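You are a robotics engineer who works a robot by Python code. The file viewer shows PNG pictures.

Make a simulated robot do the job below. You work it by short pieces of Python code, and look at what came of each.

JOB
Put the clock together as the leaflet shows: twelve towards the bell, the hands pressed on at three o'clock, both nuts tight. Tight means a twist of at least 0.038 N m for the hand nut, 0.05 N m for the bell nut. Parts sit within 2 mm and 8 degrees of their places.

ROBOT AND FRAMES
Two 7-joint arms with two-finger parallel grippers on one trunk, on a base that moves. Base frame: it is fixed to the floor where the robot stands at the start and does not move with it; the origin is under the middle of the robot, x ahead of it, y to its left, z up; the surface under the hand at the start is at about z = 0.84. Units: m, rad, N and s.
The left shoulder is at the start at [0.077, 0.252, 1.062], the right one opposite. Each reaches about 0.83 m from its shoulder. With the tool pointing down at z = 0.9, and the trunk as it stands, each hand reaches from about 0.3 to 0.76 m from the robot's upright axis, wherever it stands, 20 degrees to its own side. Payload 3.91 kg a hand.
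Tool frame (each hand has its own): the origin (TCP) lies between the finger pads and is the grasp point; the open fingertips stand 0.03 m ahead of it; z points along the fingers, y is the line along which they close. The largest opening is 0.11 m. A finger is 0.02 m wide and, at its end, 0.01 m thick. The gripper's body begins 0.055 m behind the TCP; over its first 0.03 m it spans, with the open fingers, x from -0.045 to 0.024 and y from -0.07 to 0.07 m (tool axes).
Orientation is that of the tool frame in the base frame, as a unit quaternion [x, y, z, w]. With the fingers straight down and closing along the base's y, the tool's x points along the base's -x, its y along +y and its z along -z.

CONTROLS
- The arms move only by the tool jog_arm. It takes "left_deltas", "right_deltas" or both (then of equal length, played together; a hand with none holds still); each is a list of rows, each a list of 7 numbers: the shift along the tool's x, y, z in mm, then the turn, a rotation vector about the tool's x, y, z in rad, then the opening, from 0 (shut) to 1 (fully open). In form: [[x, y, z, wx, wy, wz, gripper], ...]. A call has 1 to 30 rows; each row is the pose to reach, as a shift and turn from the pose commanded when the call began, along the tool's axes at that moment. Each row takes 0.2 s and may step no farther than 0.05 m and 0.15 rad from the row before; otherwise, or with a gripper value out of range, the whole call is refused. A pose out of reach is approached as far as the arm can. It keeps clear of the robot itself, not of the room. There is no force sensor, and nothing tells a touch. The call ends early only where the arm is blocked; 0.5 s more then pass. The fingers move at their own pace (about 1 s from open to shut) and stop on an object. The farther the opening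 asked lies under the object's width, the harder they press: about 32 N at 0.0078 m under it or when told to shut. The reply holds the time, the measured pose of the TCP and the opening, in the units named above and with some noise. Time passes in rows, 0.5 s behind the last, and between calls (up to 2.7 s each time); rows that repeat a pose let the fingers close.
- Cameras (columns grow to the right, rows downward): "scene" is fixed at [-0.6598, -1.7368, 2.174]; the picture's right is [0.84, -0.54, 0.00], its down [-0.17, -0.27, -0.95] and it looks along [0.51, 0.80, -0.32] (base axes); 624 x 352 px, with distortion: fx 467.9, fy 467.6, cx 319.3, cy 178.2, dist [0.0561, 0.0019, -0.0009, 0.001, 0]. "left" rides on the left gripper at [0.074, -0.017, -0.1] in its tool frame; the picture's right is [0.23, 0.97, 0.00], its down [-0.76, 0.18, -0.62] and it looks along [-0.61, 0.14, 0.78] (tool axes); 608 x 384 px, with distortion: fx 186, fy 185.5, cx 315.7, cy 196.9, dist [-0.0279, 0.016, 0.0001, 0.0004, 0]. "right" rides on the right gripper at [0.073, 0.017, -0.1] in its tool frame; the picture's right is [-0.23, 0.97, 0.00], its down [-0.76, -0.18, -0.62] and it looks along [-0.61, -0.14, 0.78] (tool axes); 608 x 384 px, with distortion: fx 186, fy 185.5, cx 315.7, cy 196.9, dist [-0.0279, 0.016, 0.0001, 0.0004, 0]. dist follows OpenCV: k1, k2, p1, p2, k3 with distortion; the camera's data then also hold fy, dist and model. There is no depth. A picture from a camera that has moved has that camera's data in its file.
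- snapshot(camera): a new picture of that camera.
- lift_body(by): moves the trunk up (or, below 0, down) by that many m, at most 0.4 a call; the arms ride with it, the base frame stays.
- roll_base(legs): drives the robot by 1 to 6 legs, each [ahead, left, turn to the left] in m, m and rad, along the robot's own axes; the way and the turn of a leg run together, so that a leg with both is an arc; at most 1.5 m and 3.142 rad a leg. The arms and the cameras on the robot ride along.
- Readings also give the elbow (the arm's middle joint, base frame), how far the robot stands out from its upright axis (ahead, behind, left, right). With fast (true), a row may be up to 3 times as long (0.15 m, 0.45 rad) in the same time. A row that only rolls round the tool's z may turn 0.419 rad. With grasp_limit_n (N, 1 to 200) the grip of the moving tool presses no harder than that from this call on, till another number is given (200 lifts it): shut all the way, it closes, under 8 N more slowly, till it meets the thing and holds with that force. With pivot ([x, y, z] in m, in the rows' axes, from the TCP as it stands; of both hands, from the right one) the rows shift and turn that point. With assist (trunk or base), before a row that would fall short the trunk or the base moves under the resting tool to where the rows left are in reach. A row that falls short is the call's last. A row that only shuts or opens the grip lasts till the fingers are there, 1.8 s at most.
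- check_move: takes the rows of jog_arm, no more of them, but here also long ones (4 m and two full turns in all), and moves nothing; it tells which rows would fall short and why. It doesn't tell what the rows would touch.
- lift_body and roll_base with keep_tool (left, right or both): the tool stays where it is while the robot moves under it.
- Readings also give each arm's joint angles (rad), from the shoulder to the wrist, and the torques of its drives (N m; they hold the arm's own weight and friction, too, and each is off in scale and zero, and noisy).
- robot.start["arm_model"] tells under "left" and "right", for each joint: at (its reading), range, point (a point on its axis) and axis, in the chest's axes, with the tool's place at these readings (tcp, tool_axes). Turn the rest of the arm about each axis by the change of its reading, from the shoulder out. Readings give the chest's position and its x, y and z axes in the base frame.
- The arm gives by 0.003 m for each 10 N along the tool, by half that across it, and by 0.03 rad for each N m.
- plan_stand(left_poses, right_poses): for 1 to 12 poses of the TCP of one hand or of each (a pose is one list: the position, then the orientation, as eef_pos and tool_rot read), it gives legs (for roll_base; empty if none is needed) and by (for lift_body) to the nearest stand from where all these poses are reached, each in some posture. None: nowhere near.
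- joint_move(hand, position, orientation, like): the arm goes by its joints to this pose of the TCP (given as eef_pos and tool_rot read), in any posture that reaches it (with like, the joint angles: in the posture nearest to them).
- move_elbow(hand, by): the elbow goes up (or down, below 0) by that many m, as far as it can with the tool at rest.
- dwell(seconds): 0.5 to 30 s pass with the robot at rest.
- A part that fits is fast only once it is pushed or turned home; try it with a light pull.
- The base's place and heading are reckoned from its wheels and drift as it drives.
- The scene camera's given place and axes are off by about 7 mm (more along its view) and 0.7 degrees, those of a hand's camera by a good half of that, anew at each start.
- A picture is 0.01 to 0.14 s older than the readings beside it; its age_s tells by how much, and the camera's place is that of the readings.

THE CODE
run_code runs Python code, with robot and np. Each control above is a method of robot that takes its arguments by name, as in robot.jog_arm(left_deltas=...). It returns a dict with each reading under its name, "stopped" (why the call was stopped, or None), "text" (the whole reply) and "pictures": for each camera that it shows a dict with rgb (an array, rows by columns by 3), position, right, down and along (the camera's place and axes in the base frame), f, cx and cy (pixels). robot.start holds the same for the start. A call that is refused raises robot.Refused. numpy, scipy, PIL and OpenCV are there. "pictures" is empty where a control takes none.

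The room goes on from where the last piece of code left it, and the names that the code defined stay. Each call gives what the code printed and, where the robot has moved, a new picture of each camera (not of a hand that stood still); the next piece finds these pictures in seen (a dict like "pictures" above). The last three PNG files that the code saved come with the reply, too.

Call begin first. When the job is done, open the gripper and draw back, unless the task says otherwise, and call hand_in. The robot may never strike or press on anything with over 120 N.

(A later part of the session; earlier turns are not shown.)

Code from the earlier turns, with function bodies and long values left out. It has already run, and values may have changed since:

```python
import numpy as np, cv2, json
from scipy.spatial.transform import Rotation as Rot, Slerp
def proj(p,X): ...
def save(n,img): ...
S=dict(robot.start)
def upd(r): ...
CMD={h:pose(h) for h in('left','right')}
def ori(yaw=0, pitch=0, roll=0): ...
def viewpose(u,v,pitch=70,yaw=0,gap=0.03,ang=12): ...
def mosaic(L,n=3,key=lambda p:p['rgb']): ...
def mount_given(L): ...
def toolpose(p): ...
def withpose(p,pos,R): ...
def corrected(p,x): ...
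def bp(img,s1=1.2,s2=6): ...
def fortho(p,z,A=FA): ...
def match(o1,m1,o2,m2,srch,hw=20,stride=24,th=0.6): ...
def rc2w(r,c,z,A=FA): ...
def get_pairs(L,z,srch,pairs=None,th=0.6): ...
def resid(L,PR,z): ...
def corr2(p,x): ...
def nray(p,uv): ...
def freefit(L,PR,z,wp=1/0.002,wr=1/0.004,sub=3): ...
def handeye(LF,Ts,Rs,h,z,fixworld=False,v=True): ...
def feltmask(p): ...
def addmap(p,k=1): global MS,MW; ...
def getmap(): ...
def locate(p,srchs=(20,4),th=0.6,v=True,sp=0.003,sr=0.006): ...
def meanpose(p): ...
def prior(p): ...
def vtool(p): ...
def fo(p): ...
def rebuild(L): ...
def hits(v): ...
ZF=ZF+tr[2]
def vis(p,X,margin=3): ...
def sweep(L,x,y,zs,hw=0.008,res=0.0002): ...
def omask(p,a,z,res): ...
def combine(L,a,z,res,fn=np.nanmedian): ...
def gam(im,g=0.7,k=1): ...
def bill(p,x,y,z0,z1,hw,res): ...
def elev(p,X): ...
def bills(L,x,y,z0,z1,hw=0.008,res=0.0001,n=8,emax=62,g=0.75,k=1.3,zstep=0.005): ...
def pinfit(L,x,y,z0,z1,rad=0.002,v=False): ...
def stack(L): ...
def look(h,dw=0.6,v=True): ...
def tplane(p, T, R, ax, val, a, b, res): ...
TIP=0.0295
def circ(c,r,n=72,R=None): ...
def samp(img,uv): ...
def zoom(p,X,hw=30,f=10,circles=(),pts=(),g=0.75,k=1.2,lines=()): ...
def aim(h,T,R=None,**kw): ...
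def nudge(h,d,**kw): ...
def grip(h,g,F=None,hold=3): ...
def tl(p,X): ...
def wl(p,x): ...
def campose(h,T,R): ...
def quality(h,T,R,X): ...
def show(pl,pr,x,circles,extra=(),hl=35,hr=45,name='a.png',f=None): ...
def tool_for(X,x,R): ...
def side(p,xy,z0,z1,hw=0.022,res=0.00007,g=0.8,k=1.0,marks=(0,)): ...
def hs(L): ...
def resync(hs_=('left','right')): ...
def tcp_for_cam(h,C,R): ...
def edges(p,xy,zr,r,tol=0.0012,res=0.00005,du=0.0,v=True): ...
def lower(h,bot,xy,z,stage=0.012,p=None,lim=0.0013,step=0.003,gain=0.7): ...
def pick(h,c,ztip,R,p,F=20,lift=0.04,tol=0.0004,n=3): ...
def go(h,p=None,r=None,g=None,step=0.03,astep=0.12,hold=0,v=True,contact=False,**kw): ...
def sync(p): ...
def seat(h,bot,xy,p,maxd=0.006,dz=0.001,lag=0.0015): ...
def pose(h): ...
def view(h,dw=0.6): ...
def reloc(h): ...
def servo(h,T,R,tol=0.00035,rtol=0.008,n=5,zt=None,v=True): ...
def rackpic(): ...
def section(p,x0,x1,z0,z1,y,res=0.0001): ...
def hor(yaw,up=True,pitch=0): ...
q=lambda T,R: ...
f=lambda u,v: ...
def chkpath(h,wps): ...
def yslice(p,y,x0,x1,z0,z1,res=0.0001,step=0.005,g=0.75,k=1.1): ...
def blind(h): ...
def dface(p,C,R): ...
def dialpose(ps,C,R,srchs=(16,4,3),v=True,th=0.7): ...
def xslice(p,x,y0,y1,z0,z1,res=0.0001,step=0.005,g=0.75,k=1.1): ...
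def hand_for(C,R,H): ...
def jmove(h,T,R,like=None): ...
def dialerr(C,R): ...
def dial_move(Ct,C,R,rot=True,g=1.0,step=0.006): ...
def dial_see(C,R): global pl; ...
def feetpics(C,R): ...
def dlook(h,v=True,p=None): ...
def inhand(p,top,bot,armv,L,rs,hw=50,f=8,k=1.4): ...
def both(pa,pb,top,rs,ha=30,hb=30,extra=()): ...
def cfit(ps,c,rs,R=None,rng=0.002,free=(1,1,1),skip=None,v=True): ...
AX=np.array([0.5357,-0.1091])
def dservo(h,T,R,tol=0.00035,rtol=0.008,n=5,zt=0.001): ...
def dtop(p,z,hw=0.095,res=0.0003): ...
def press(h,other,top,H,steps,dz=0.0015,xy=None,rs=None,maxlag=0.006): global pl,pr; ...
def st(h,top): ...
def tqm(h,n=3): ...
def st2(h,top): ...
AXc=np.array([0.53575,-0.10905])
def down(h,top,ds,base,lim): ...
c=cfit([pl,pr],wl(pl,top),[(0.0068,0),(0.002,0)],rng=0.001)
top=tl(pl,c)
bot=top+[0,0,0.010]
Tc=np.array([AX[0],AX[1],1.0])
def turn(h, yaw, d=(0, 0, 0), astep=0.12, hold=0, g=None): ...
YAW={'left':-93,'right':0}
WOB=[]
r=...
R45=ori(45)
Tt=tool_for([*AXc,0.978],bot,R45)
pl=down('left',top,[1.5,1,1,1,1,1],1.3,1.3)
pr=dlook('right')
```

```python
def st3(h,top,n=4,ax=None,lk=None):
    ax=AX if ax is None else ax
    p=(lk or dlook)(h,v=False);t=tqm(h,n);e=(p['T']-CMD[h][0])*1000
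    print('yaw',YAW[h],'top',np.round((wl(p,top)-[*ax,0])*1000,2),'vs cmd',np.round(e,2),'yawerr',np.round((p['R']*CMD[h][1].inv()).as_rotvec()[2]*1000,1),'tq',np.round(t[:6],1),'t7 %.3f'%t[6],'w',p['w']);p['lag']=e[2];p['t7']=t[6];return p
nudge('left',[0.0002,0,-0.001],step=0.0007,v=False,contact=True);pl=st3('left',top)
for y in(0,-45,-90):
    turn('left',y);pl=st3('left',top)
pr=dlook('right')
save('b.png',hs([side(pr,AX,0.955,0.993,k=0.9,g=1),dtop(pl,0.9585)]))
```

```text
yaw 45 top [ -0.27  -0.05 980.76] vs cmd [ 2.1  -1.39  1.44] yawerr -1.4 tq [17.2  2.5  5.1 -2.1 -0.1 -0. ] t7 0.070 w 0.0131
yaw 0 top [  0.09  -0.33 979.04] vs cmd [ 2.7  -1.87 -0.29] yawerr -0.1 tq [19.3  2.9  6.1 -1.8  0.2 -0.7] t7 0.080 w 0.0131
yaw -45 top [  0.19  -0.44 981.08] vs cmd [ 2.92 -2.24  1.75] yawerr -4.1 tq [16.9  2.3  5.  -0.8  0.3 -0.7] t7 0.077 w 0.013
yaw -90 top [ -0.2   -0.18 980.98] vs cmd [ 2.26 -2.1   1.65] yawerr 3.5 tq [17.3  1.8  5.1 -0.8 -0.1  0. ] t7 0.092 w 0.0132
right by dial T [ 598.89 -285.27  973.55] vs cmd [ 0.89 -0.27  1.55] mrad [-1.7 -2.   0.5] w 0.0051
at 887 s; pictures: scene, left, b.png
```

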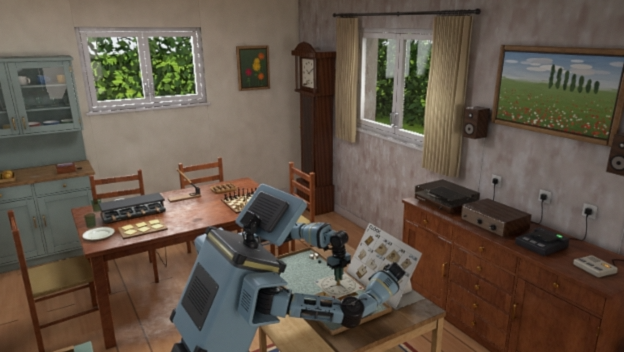

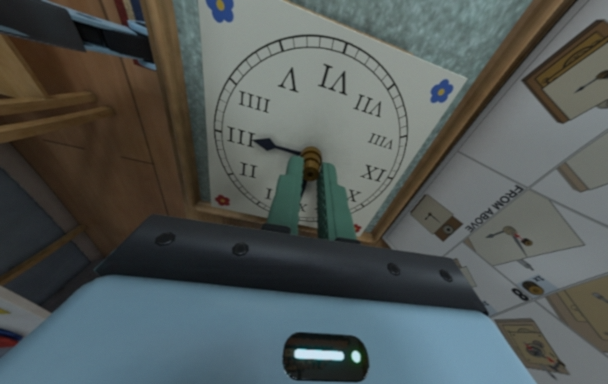

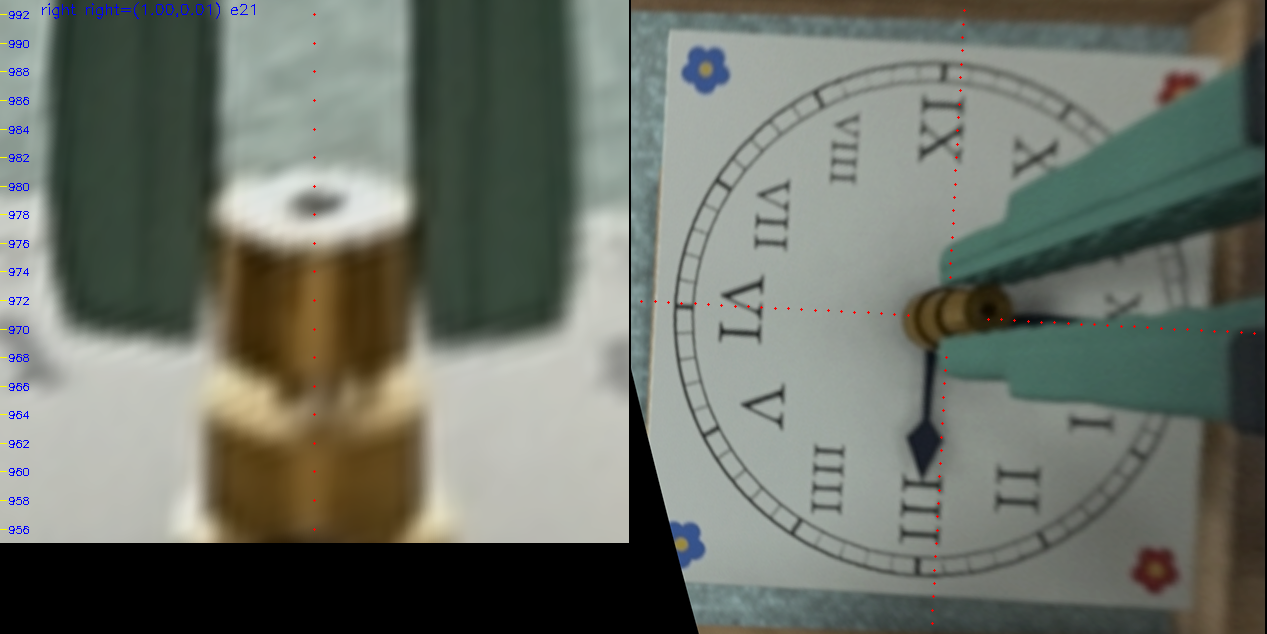

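```python
def nutz(pr,z,xy=None,r=0.0068,v=True):
    xy=AXc if xy is None else xy
    return cfit([pr],[*xy,z],[(r,0),(0.002,0)],rng=0.002,free=(0,0,1),v=v)[2]
z1=nutz(pr,0.9788)
top=top+[0,0,wl(pl,top)[2]-z1];print(top)
turn('left',-160,(0,0.0002,-0.0006));pl=st3('left',top)
turn('left',-225,(0,0,-0.0003));pl=st3('left',top)
grip('left',0.3,hold=1)
turn('left',-90,astep=0.3)
pr=dlook('right');pl=dlook('left');z2=nutz(pr,z1)
save('b.png',hs([side(pr,AX,0.955,0.993,k=0.9,g=1),dtop(pl,0.9585)]))
```

```text
fit shift [ 0.    0.   -0.16] -> [ 535.75 -109.05  978.64]
[ 0.0002 -0.0002  0.024 ]
yaw -160 top [ -0.25   0.   977.52] vs cmd [ 1.66 -2.13  1.14] yawerr 0.4 tq [17.5  3.5  4.7 -1.5 -0.8 -0.5] t7 0.077 w 0.0132
yaw -225 top [  0.32  -0.29 978.32] vs cmd [ 2.11 -2.    2.23] yawerr -6.6 tq [16.5  3.1  4.2 -0.5 -0.3 -1.1] t7 0.055 w 0.0132
left width 0.0336
right by dial T [ 598.87 -285.51  973.62] vs cmd [ 0.87 -0.51  1.62] mrad [-1.4 -2.4  0.8] w 0.0051
left by dial T [ 535.41 -109.49 1001.76] vs cmd [ 1.91 -2.19  1.66] mrad [ 7.9  0.3 -1.6] w 0.0336
fit shift [ 0.    0.   -0.22] -> [ 535.75 -109.05  978.41]
at 901 s; pictures: scene, left, b.png
```

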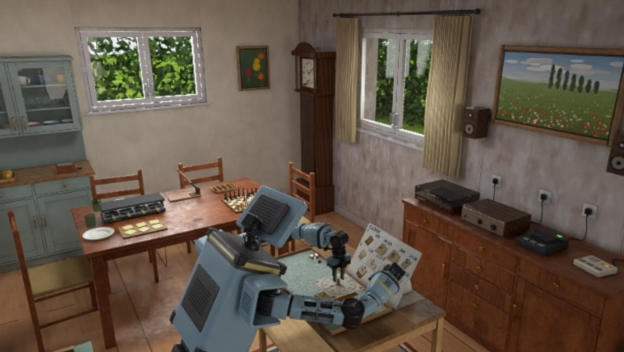

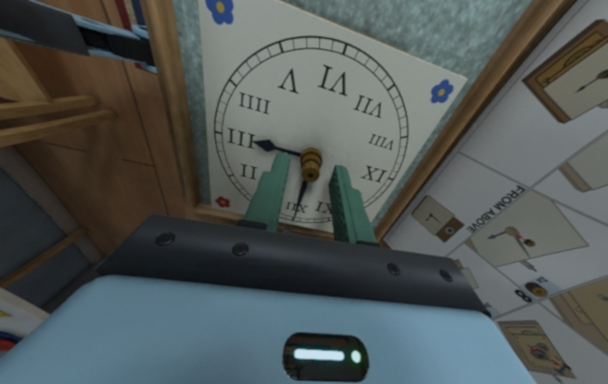

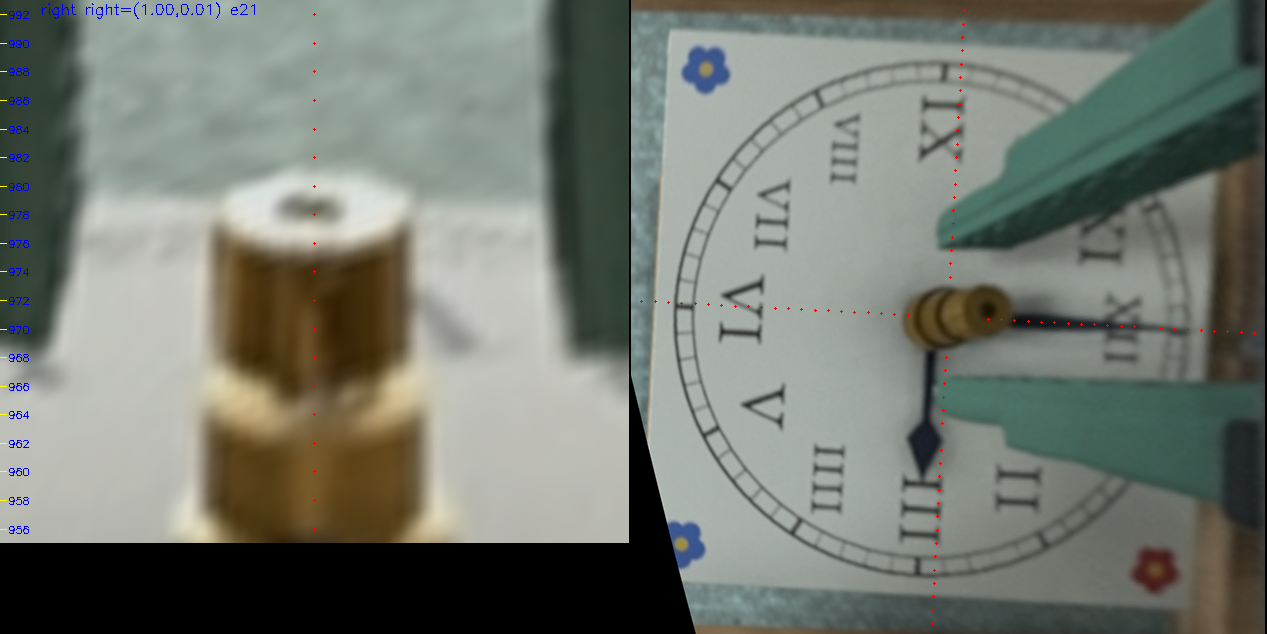

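```python
def centre(h,xy,zT,lk=None,n=2,tol=0.0004):
    for i in range(n+1):
        p=(lk or dlook)(h,v=False);X=wl(p,[0,-0.0001,0.025]);e=np.array([xy[0]-X[0],xy[1]-X[1],zT-p['T'][2]])
        if (np.linalg.norm(e[:2])<tol and abs(e[2])<0.0007) or i==n: print('  centred off',np.round(-e*1000,2));return p
        nudge(h,e*(0.7 if np.linalg.norm(e)<0.0015 else 0.95),step=0.002,v=False)
def stroke(F=8,zT=0.9985):
    global pl,pr,zn
    turn('left',45,astep=0.3);centre('left',AXc,zT)
    grip('left',0,F,hold=4)
    turn('left',-90,(0,0,-0.00025),astep=0.2);t1=tqm('left',3)[6]
    turn('left',-225,(0,0,-0.00025),astep=0.2);t2=tqm('left',4)[6]
    grip('left',0.27,hold=1)
    turn('left',-90,astep=0.3);pr=dlook('right',v=False);zn=nutz(pr,zn,v=False);print('t7 %.3f %.3f nut top %.2f'%(t1,t2,zn*1000))
zn=z2
stroke();stroke()
pl=dlook('left')
save('b.png',hs([side(pr,AX,0.955,0.993,k=0.9,g=1),dtop(pl,0.9585)]))
```

```text
centred off [-0.5   0.34  0.07]
left width 0.0132
left width 0.0292
t7 0.053 0.100 nut top 977.90
  centred off [ 0.    0.7  -0.93]
left width 0.0132
left width 0.0294
t7 0.063 0.068 nut top 977.28
left by dial T [ 535.46 -109.19  997.25] vs cmd [ 1.93 -1.89  0.74] mrad [ 4.9 -1.7  0.2] w 0.0294
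at 947 s; pictures: scene, left, b.png
```

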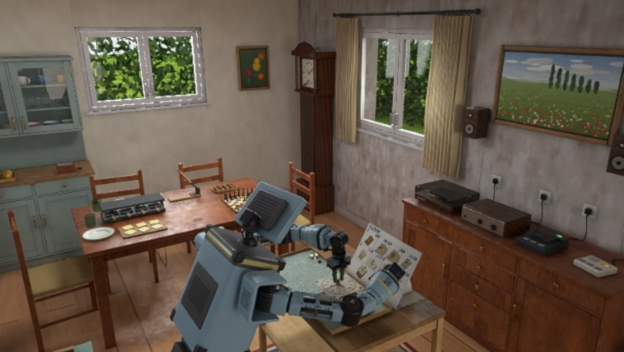

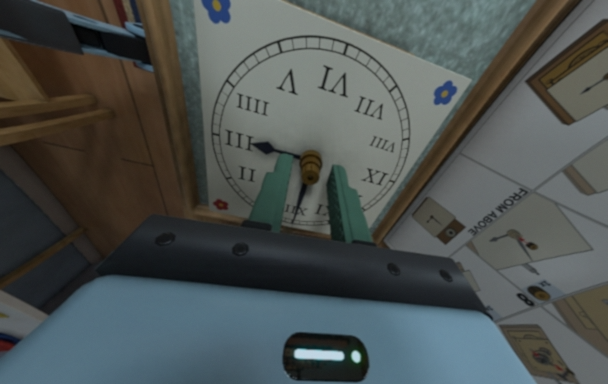

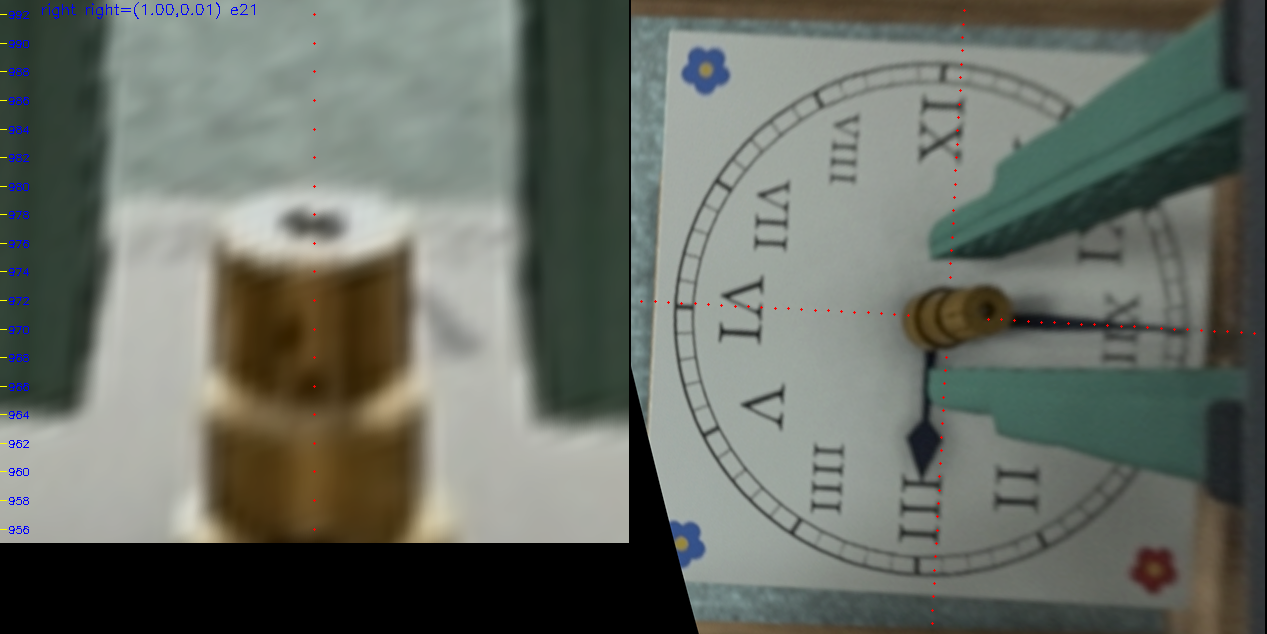

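```python
stroke(5,0.999);stroke(5,0.999)
pl=dlook('left')
save('b.png',hs([side(pr,AX,0.955,0.993,k=0.9,g=1),dtop(pl,0.9585)]))
```

```text
centred off [-0.34 -0.34  0.41]
left width 0.0134
left width 0.0292
t7 0.047 0.093 nut top 976.76
  centred off [-0.58  0.08  0.35]
left width 0.0136
left width 0.0292
t7 0.107 0.073 nut top 976.24
left by dial T [ 535.44 -109.11  999.33] vs cmd [ 2.29 -2.24  2.39] mrad [ 6.  -0.8 -3.2] w 0.0292
at 989 s; pictures: scene, b.png
```

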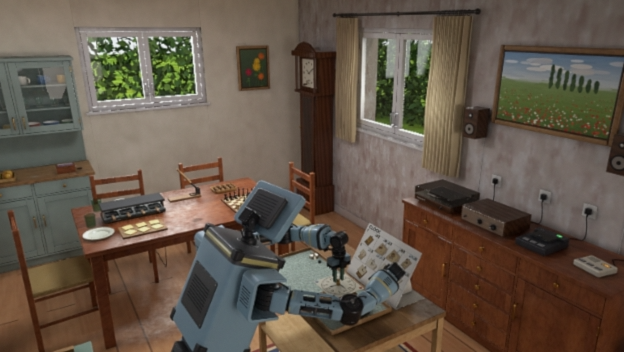

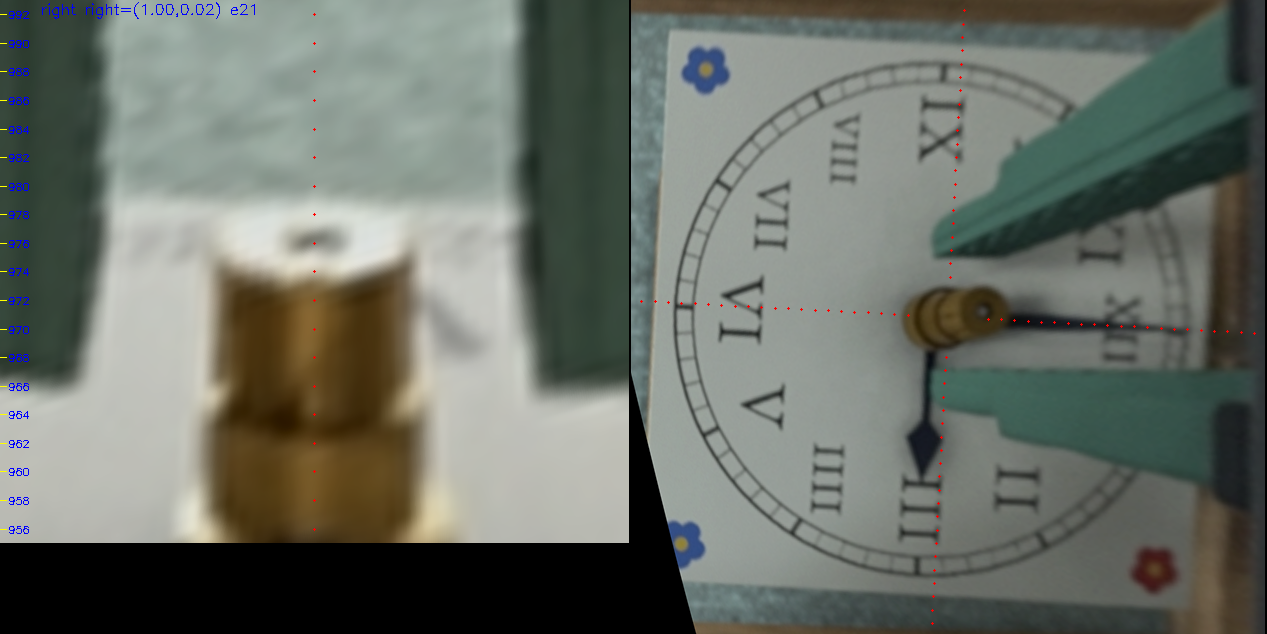

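```python
def fine(h,ys,n=6,t0=0.072,lim=0.06,dz=-0.00006):
    for y in ys:
        r=turn(h,y,(0,0,dz),astep=0.13);ts=[r[h+'_joint torques'][6]]+[upd(robot.dwell(seconds=0.5))[h+'_joint torques'][6] for _ in range(n-1)]
        m=np.mean(ts);print('yaw',y,'twist %.3f'%(t0-m),np.round(t0-np.array(ts),2),'w',S[h+'_gripper_width'])
        if t0-m>lim: return True
    return False
turn('left',45,astep=0.3);centre('left',AXc,0.999)
grip('left',0,6,hold=4)
ok=fine('left',range(15,-226,-30))
pl=dlook('left');pr=dlook('right')
save('b.png',hs([side(pr,AX,0.955,0.993,k=0.9,g=1),dtop(pl,0.9585)]))
```

```text
centred off [ 0.14  0.19 -0.54]
left width 0.0133
yaw 15 twist -0.010 [-0.05 -0.01  0.    0.01 -0.01 -0.01] w 0.0133
yaw -15 twist -0.016 [-0.01 -0.06 -0.02 -0.02  0.01 -0.01] w 0.0133
yaw -45 twist 0.017 [ 0.05 -0.06  0.04  0.01  0.04  0.01] w 0.0133
yaw -75 twist 0.022 [ 0.08  0.    0.03 -0.01  0.02  0.  ] w 0.0135
yaw -105 twist -0.025 [-0.04 -0.03 -0.02  0.   -0.04 -0.03] w 0.0135
yaw -135 twist -0.005 [-0.01 -0.02  0.02 -0.01  0.01 -0.03] w 0.0137
yaw -165 twist 0.017 [ 0.04  0.01  0.02 -0.03  0.01  0.04] w 0.0137
yaw -195 twist 0.004 [ 0.06 -0.05  0.01  0.01  0.01 -0.03] w 0.0132
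yaw -225 twist 0.007 [ 0.05 -0.03 -0.01  0.01 -0.02  0.03] w 0.0136
left by dial T [ 535.52 -109.33  998.44] vs cmd [ 1.84 -1.96  1.72] mrad [ 4.2  3.1 -3.8] w 0.0136
right by dial T [ 599.16 -285.64  973.49] vs cmd [ 1.16 -0.64  1.49] mrad [-1.6 -1.8  0.7] w 0.0051
at 1033 s; pictures: scene, left, b.png
```

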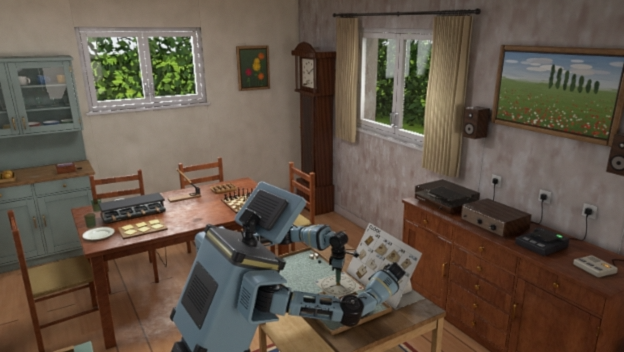

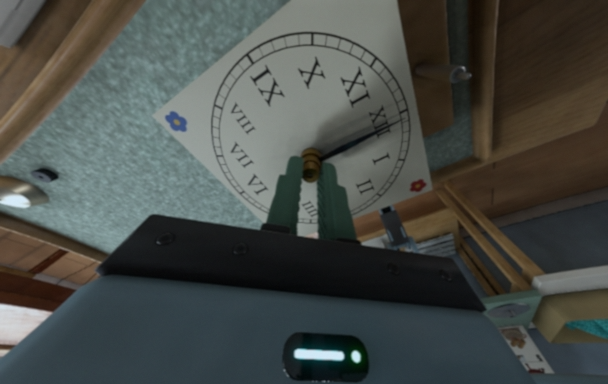

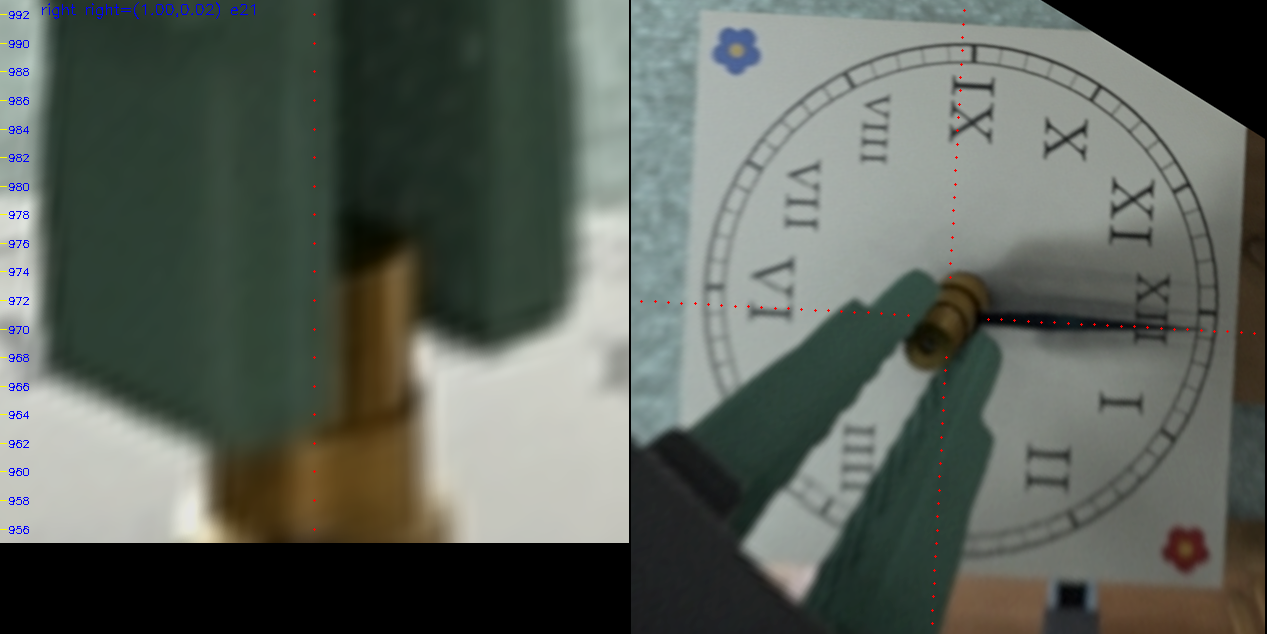

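```python
grip('left',0.27,hold=1)
turn('left',-90,astep=0.3)
def nutzs(z,n=4,**kw):
    global pr
    L=[]
    for _ in range(n): pr=dlook('right',v=False);L.append(nutz(pr,z,v=False,**kw))
    print('nut top',np.round(np.array(L)*1000,2));return np.mean(L)
zn=nutzs(zn);pl=dlook('left');prN1=pr
save('b.png',hs([side(pr,AX,0.955,0.993,k=0.9,g=1),dtop(pl,0.9585)]))
```

```text
left width 0.0293
nut top [972.81 976.12 976.12 976.19]
left by dial T [ 535.45 -109.26  998.01] vs cmd [ 1.78 -1.89  1.29] mrad [ 2.9  0.6 -3.6] w 0.0293
at 1039 s; pictures: scene, left, b.png
```

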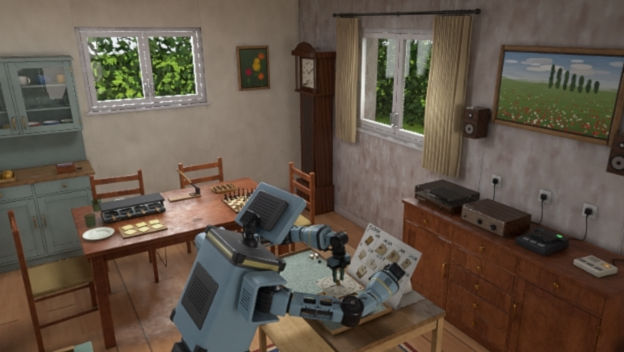

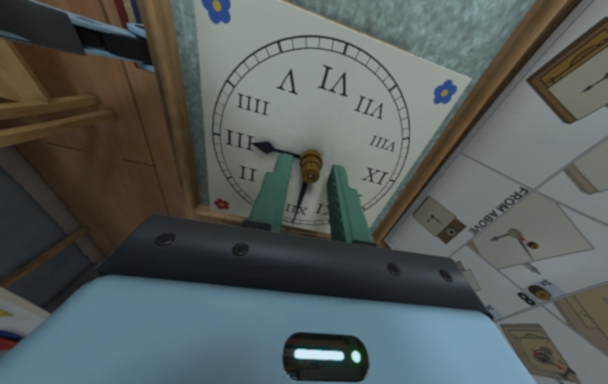

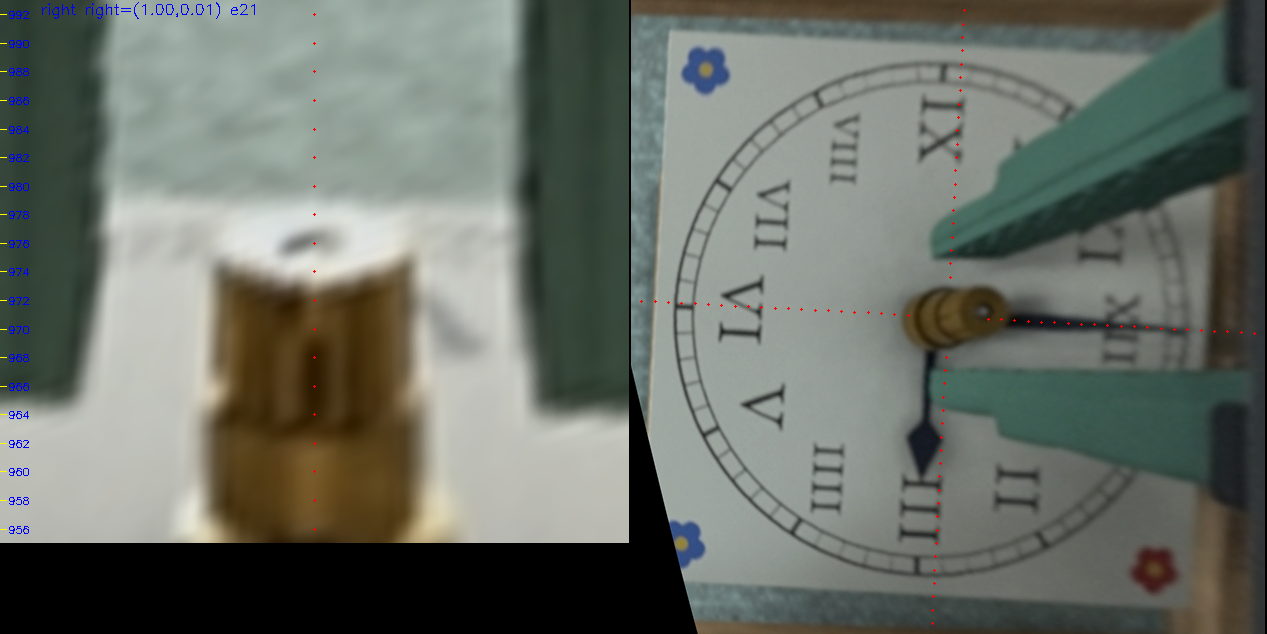

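```python
centre('left',AXc,1.001)
grip('left',0,8,hold=4)
p0=st3('left',top,2)
for k in range(9):
    nudge('left',[0,0,-0.001],step=0.0007,v=False,contact=True);p=st3('left',top,2)
    if p0['T'][2]-p['T'][2]>0.0015: break
nudge('left',[0,0,(p['lag']-p0['lag'])/1000],step=0.002,v=False,contact=True)
grip('left',0.27,hold=1)
```

```text
centred off [ 0.52  0.42 -0.34]
left width 0.0136
yaw -90 top [ -0.21   0.19 977.41] vs cmd [ 1.97 -1.7   1.68] yawerr -3.6 tq [17.7  1.3  5.1  0.  -0.4  0.1] t7 0.070 w 0.0136
yaw -90 top [ -0.22   0.2  977.4 ] vs cmd [ 1.93 -1.69  2.67] yawerr -3.5 tq [16.4  0.9  4.6  0.5 -0.1 -0.1] t7 0.090 w 0.0136
yaw -90 top [ -0.25   0.22 977.05] vs cmd [ 1.87 -1.65  3.32] yawerr -3.4 tq [15.8  0.9  4.2  0.3 -0.1 -0.1] t7 0.095 w 0.0136
yaw -90 top [ -0.23   0.09 975.64] vs cmd [ 1.91 -1.8   2.91] yawerr -3.4 tq [15.5  0.7  4.1  0.5 -0.1 -0. ] t7 0.090 w 0.0135
left width 0.0297
at 1054 s; pictures: scene
```

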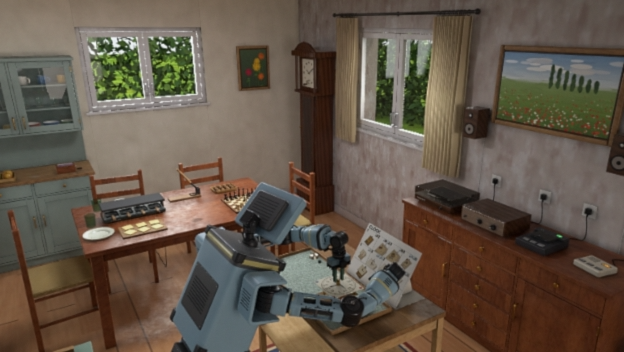

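```python
turn('left',45,astep=0.3);centre('left',AXc,0.9985)
grip('left',0,20,hold=4)
ok=fine('left',range(30,-91,-15),n=5,lim=0.12,dz=-0.00002)
pl=dlook('left');pr=dlook('right')
save('b.png',hs([side(pr,AX,0.955,0.993,k=0.9,g=1),dtop(pl,0.9585)]))
```

```text
centred off [-0.25  0.14 -0.05]
left width 0.0129
yaw 30 twist 0.038 [0.05 0.01 0.07 0.04 0.01] w 0.0128
yaw 15 twist 0.002 [ 0.11  0.   -0.05 -0.02 -0.04] w 0.0127
yaw 0 twist 0.092 [0.19 0.03 0.11 0.04 0.08] w 0.0127
yaw -15 twist 0.064 [ 0.12  0.07  0.07  0.06 -0.01] w 0.0128
yaw -30 twist 0.020 [ 0.06  0.06  0.01 -0.03 -0.01] w 0.0129
yaw -45 twist 0.106 [0.18 0.1  0.06 0.09 0.09] w 0.0128
yaw -60 twist 0.016 [ 0.05  0.01  0.02  0.01 -0.02] w 0.0129
yaw -75 twist 0.052 [0.11 0.04 0.02 0.03 0.05] w 0.013
yaw -90 twist 0.092 [0.14 0.04 0.09 0.1  0.08] w 0.013
left by dial T [ 535.72 -109.15  999.64] vs cmd [ 2.31 -1.84  1.79] mrad [5.6 1.3 1.1] w 0.013
right by dial T [ 599.4  -285.34  973.47] vs cmd [ 1.4  -0.34  1.47] mrad [-1.7 -1.7  1. ] w 0.0051
at 1089 s; pictures: scene, left, b.png
```

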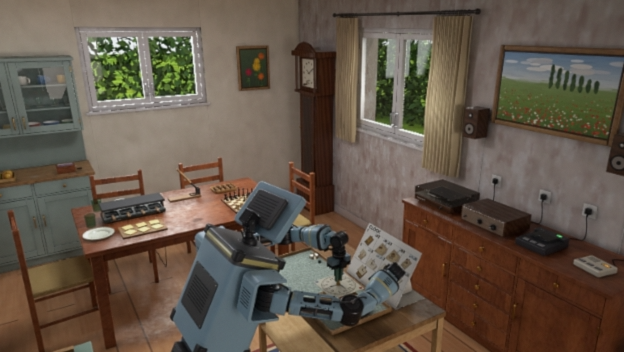

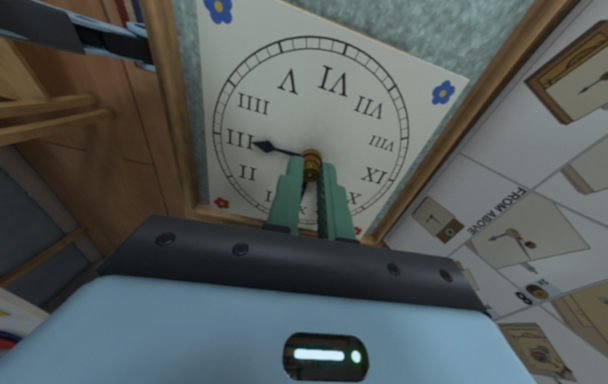

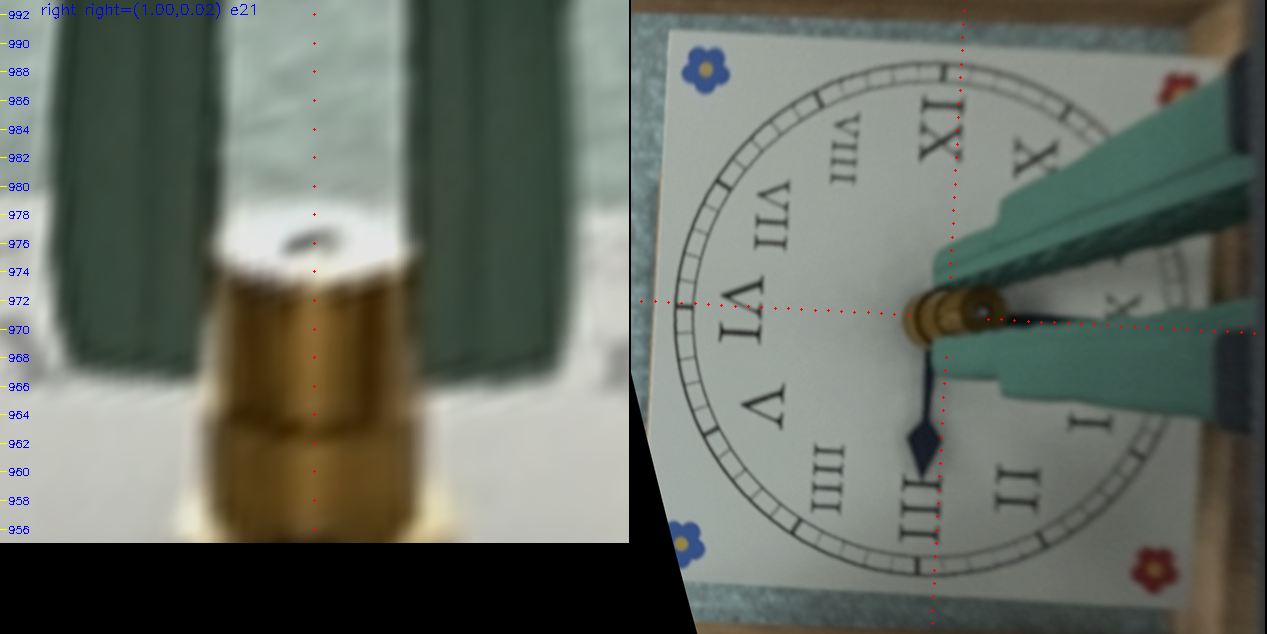

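```python
def avgside(h,xy,z0,z1,n=4,lk=None,**kw):
    L=[]
    for _ in range(n):
        p=(lk or dlook)(h,v=False);L.append(side(p,xy,z0,z1,**kw).astype(float))
    return np.mean(L,0).astype(np.uint8),p
grip('left',0.27,hold=1)
i1,pr=avgside('right',AX,0.955,0.985,hw=0.012,res=0.00006,k=1.2,g=0.8);z1=nutz(pr,0.976)
turn('left',-60,astep=0.3);centre('left',AXc,0.9985)
grip('left',0,20,hold=4)
ok=fine('left',(-70,-80,-90),n=6,lim=0.2,dz=0)
grip('left',0.27,hold=1)
i2,pr=avgside('right',AX,0.955,0.985,hw=0.012,res=0.00006,k=1.2,g=0.8);z2=nutz(pr,0.976)
save('a.png',hs([side(prN1,AX,0.955,0.985,hw=0.012,res=0.00006,k=1.2,g=0.8),i1,i2]))
pl=dlook('left');save('b.png',dtop(pl,0.9585))
```

```text
left width 0.0299
fit shift [0.  0.  0.1] -> [ 535.75 -109.05  976.1 ]
  centred off [ 0.4   0.29 -0.25]
left width 0.0131
yaw -70 twist 0.014 [ 0.07  0.    0.03  0.   -0.01 -0.02] w 0.0128
yaw -80 twist 0.052 [0.07 0.05 0.06 0.01 0.05 0.06] w 0.0129
yaw -90 twist 0.084 [0.13 0.08 0.07 0.1  0.05 0.06] w 0.013
left width 0.0298
fit shift [0.   0.   0.15] -> [ 535.75 -109.05  976.15]
left by dial T [ 535.55 -108.3   998.45] vs cmd [ 2.04 -1.6   1.52] mrad [ 4.3 -4.9 -1.5] w 0.0298
at 1111 s; pictures: scene, left, a.png, b.png
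```

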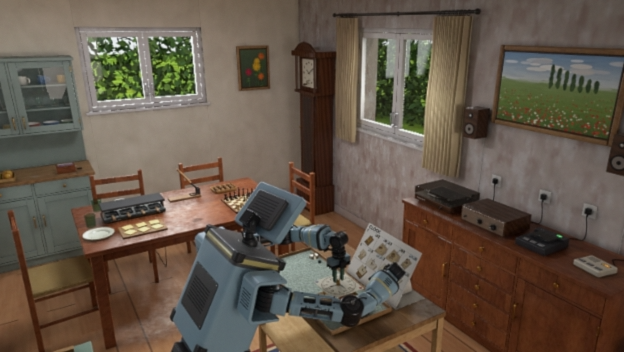

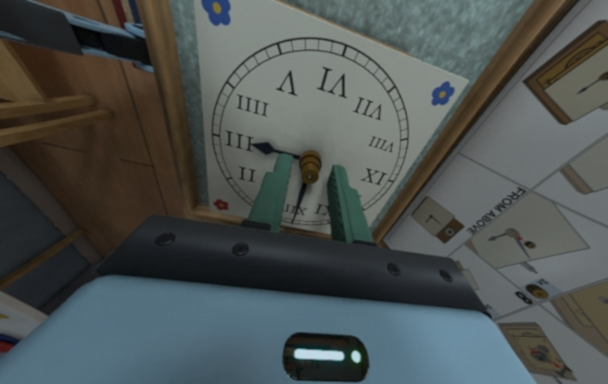

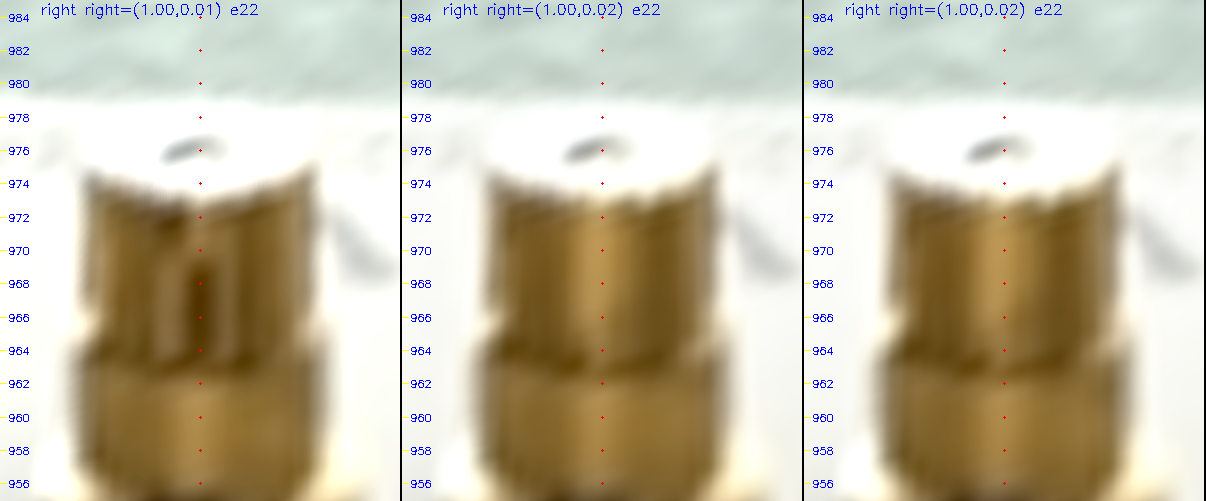

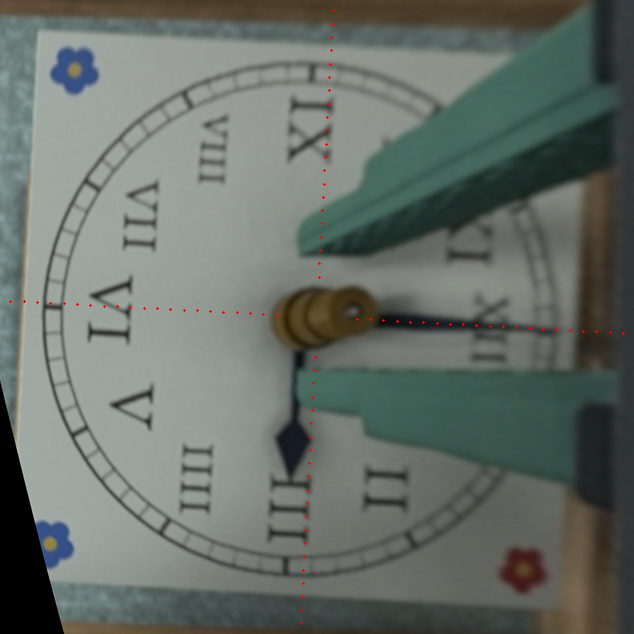

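```python
nudge('left',[0,0,0.045],step=0.01,v=False)
go('right',[0.56,-0.30,1.08],ori(10,0,10),v=False)
go('left',[0.55,0.05,1.05],ori(-60),v=False)
go('left',[0.60,0.30,0.98],ori(0),v=False)
print(chkpath('left',[([0.689,0.349,0.93],ori(0)),([0.689,0.349,0.877],ori(0))]))
print(chkpath('left',[([0.683,0.277,0.93],ori(0)),([0.683,0.277,0.877],ori(0))]))
go('left',[0.625,0.349,0.895],ori(0,45),g=0.8,v=False);pC=look('left')
cB=np.array([0.689,0.349,0.872])
save('a.png',side(pC,cB,0.835,0.885,hw=0.04,res=0.00007,k=1.2))
```

```text
3 rows: every row is in reach
2 rows: every row is in reach
left seen T [627.69 347.81 898.71] vs cmd [ 2.69 -1.19  3.71] mrad [2.4 2.6 3. ] n 431 sd [0.02 0.03 0.04] w 0.0876
at 1121 s; pictures: scene, right, left, a.png
```

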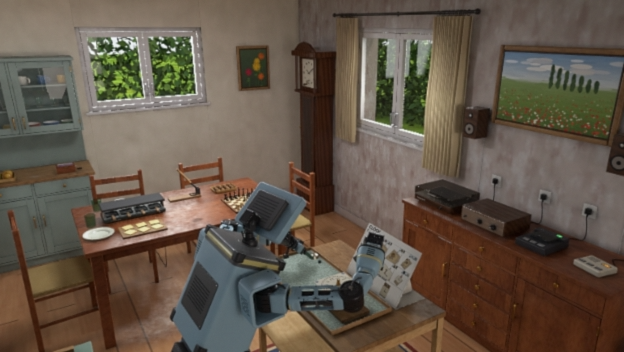

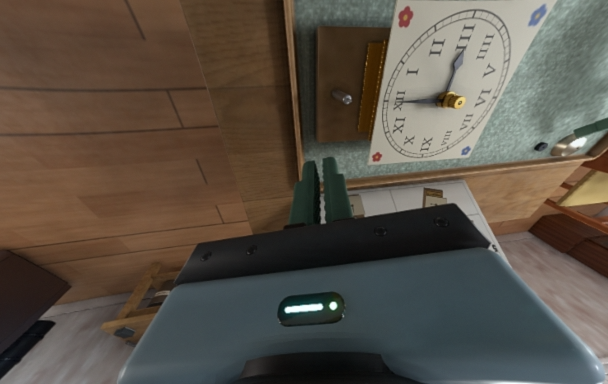

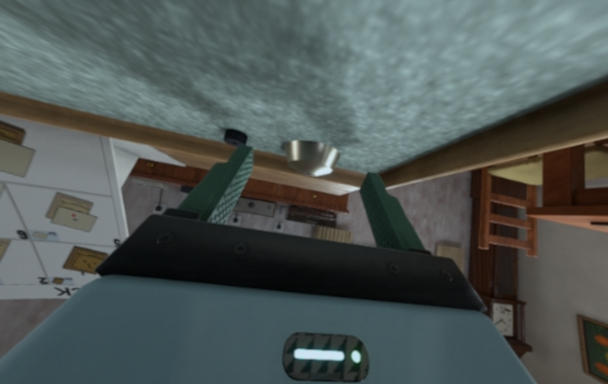

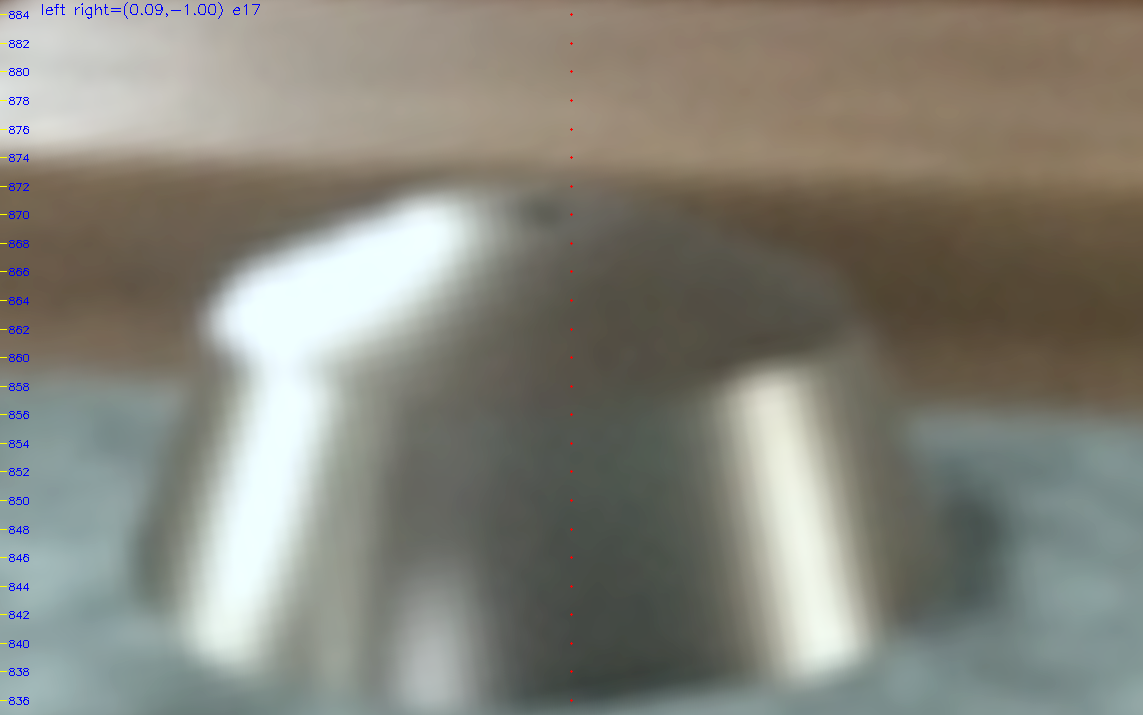

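```python
go('left',[0.66,0.351,0.93],ori(0,10),g=0.75,v=False);pA=look('left')
go('left',[0.686,0.353,0.915],ori(0),v=False);pB=look('left')
c0=cfit([pA,pB,pC],[0.689,0.351,ZF+0.0003],[(0.0285,0)],free=(1,1,0),rng=0.003)
ct=cfit([pA,pB,pC],[c0[0],c0[1],0.8705],[(0.0025,0)],rng=0.002)
save('a.png',hs([zoom(p_,(c0+ct)/2,42,6,[(c0,0.0285),(ct,0.0025,(255,0,0)),([ct[0],ct[1],0.8625],0.0227,(0,255,0))],k=1.1) for p_ in(pA,pB,pC)]))
```

```text
left seen T [662.75 349.   933.13] vs cmd [ 2.75 -2.    3.13] mrad [ 9.2  2.5 -4. ] n 432 sd [0.09 0.04 0.05] w 0.0826
left seen T [689.44 351.81 917.76] vs cmd [ 3.44 -1.19  2.76] mrad [ 3.   7.5 -4.7] n 346 sd [0.12 0.05 0.04] w 0.0826
fit shift [1.31 0.61 0.  ] -> [690.31 351.61 847.15]
fit shift [-1.87 -0.27  3.06] -> [688.44 351.34 873.56]
at 1124 s; pictures: scene, left, a.png
```

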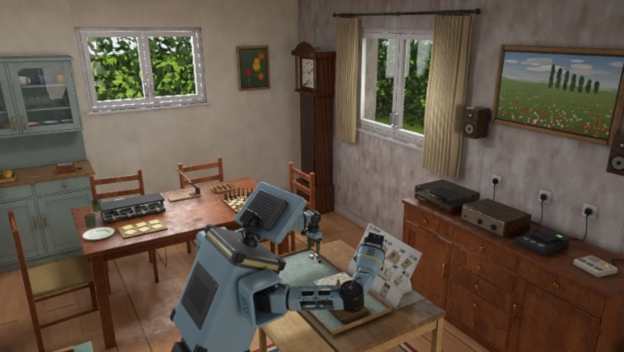

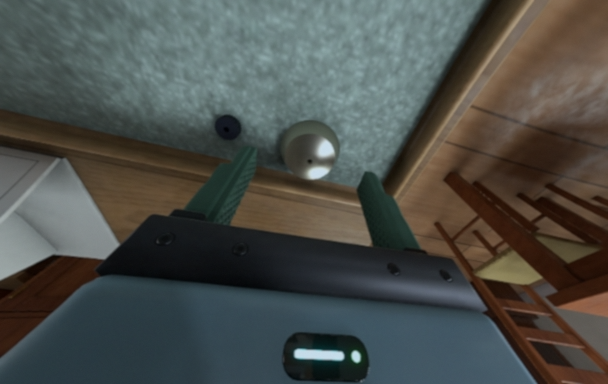

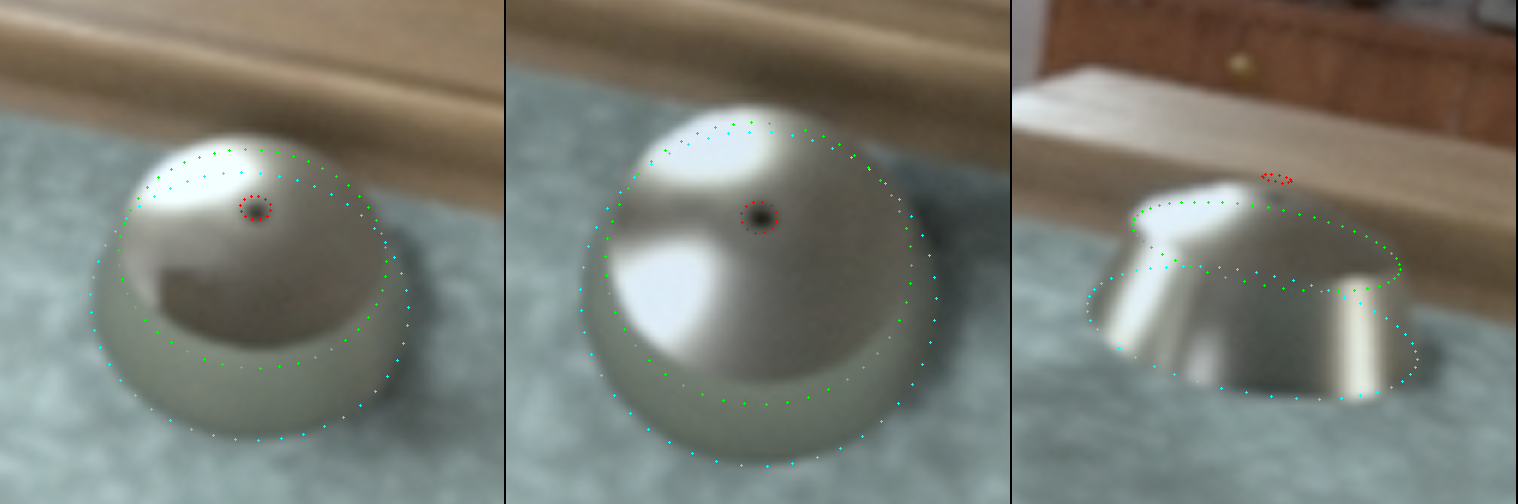

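```python
def darkspot(p,X,r=3):
    u,v=proj(p,X)[0];g=cv2.GaussianBlur(p['rgb'].astype(np.float32).mean(2),(0,0),0.6)
    d=cv2.GaussianBlur(g,(0,0),2.0)-g;u0,v0=int(round(u)),int(round(v));w=d[v0-r:v0+r+1,u0-r:u0+r+1];j,i=np.unravel_index(w.argmax(),w.shape);u1,v1=u0-r+i,v0-r+j
    w=np.clip(d[v1-2:v1+3,u1-2:u1+3],0,None)**1.5;yy,xx=np.mgrid[-2:3,-2:3];return np.array([u1+(w*xx).sum()/w.sum(),v1+(w*yy).sum()/w.sum()])
from scipy.optimize import least_squares
def tri(ps,uvs,X0):
    so=least_squares(lambda X:np.concatenate([proj(p,X/1000)[0]-uv for p,uv in zip(ps,uvs)]),np.array(X0)*1000);print('tri',np.round(so.x,2),'res',np.round(so.fun,2));return so.x/1000
X0=[0.6905,0.3513,0.870]
ct=tri([pA,pB,pC],[darkspot(p_,X0,2) for p_ in(pA,pB,pC)],X0)
Tg=np.array([ct[0],ct[1],ZF+0.0012+TIP]);RB=ori(0)
go('left',CMD['left'][0]+Tg+[0,0,0.004]-pB['T'],Rot.from_rotvec([-0.003,-0.006,0])*RB,g=0.66,step=0.01,v=False)
p=servo('left',Tg,RB,tol=0.0005,rtol=0.012,n=4,zt=0.0005)
save('a.png',zoom(p,(c0+ct)/2,60,7,[(c0,0.0285),(ct,0.0025,(255,0,0))],k=1.3))
```

```text
tri [690.15 351.64 870.61] res [-0.04 -0.07  0.22  0.08 -0.22 -0.03]
    left off [-0.6  -0.53  3.57] [-2.1  1.1 -3.3] n 239
    left off [-0.06  0.27  0.56] [-2.2  0.9 -3.5] n 227
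    left off [-0.09  0.44  0.63] [-2.2  0.6 -3.2] n 232
    left off [-0.1   0.39  0.58] [-2.2  0.7 -3.2] n 227
at 1129 s; pictures: scene, left, a.png
```

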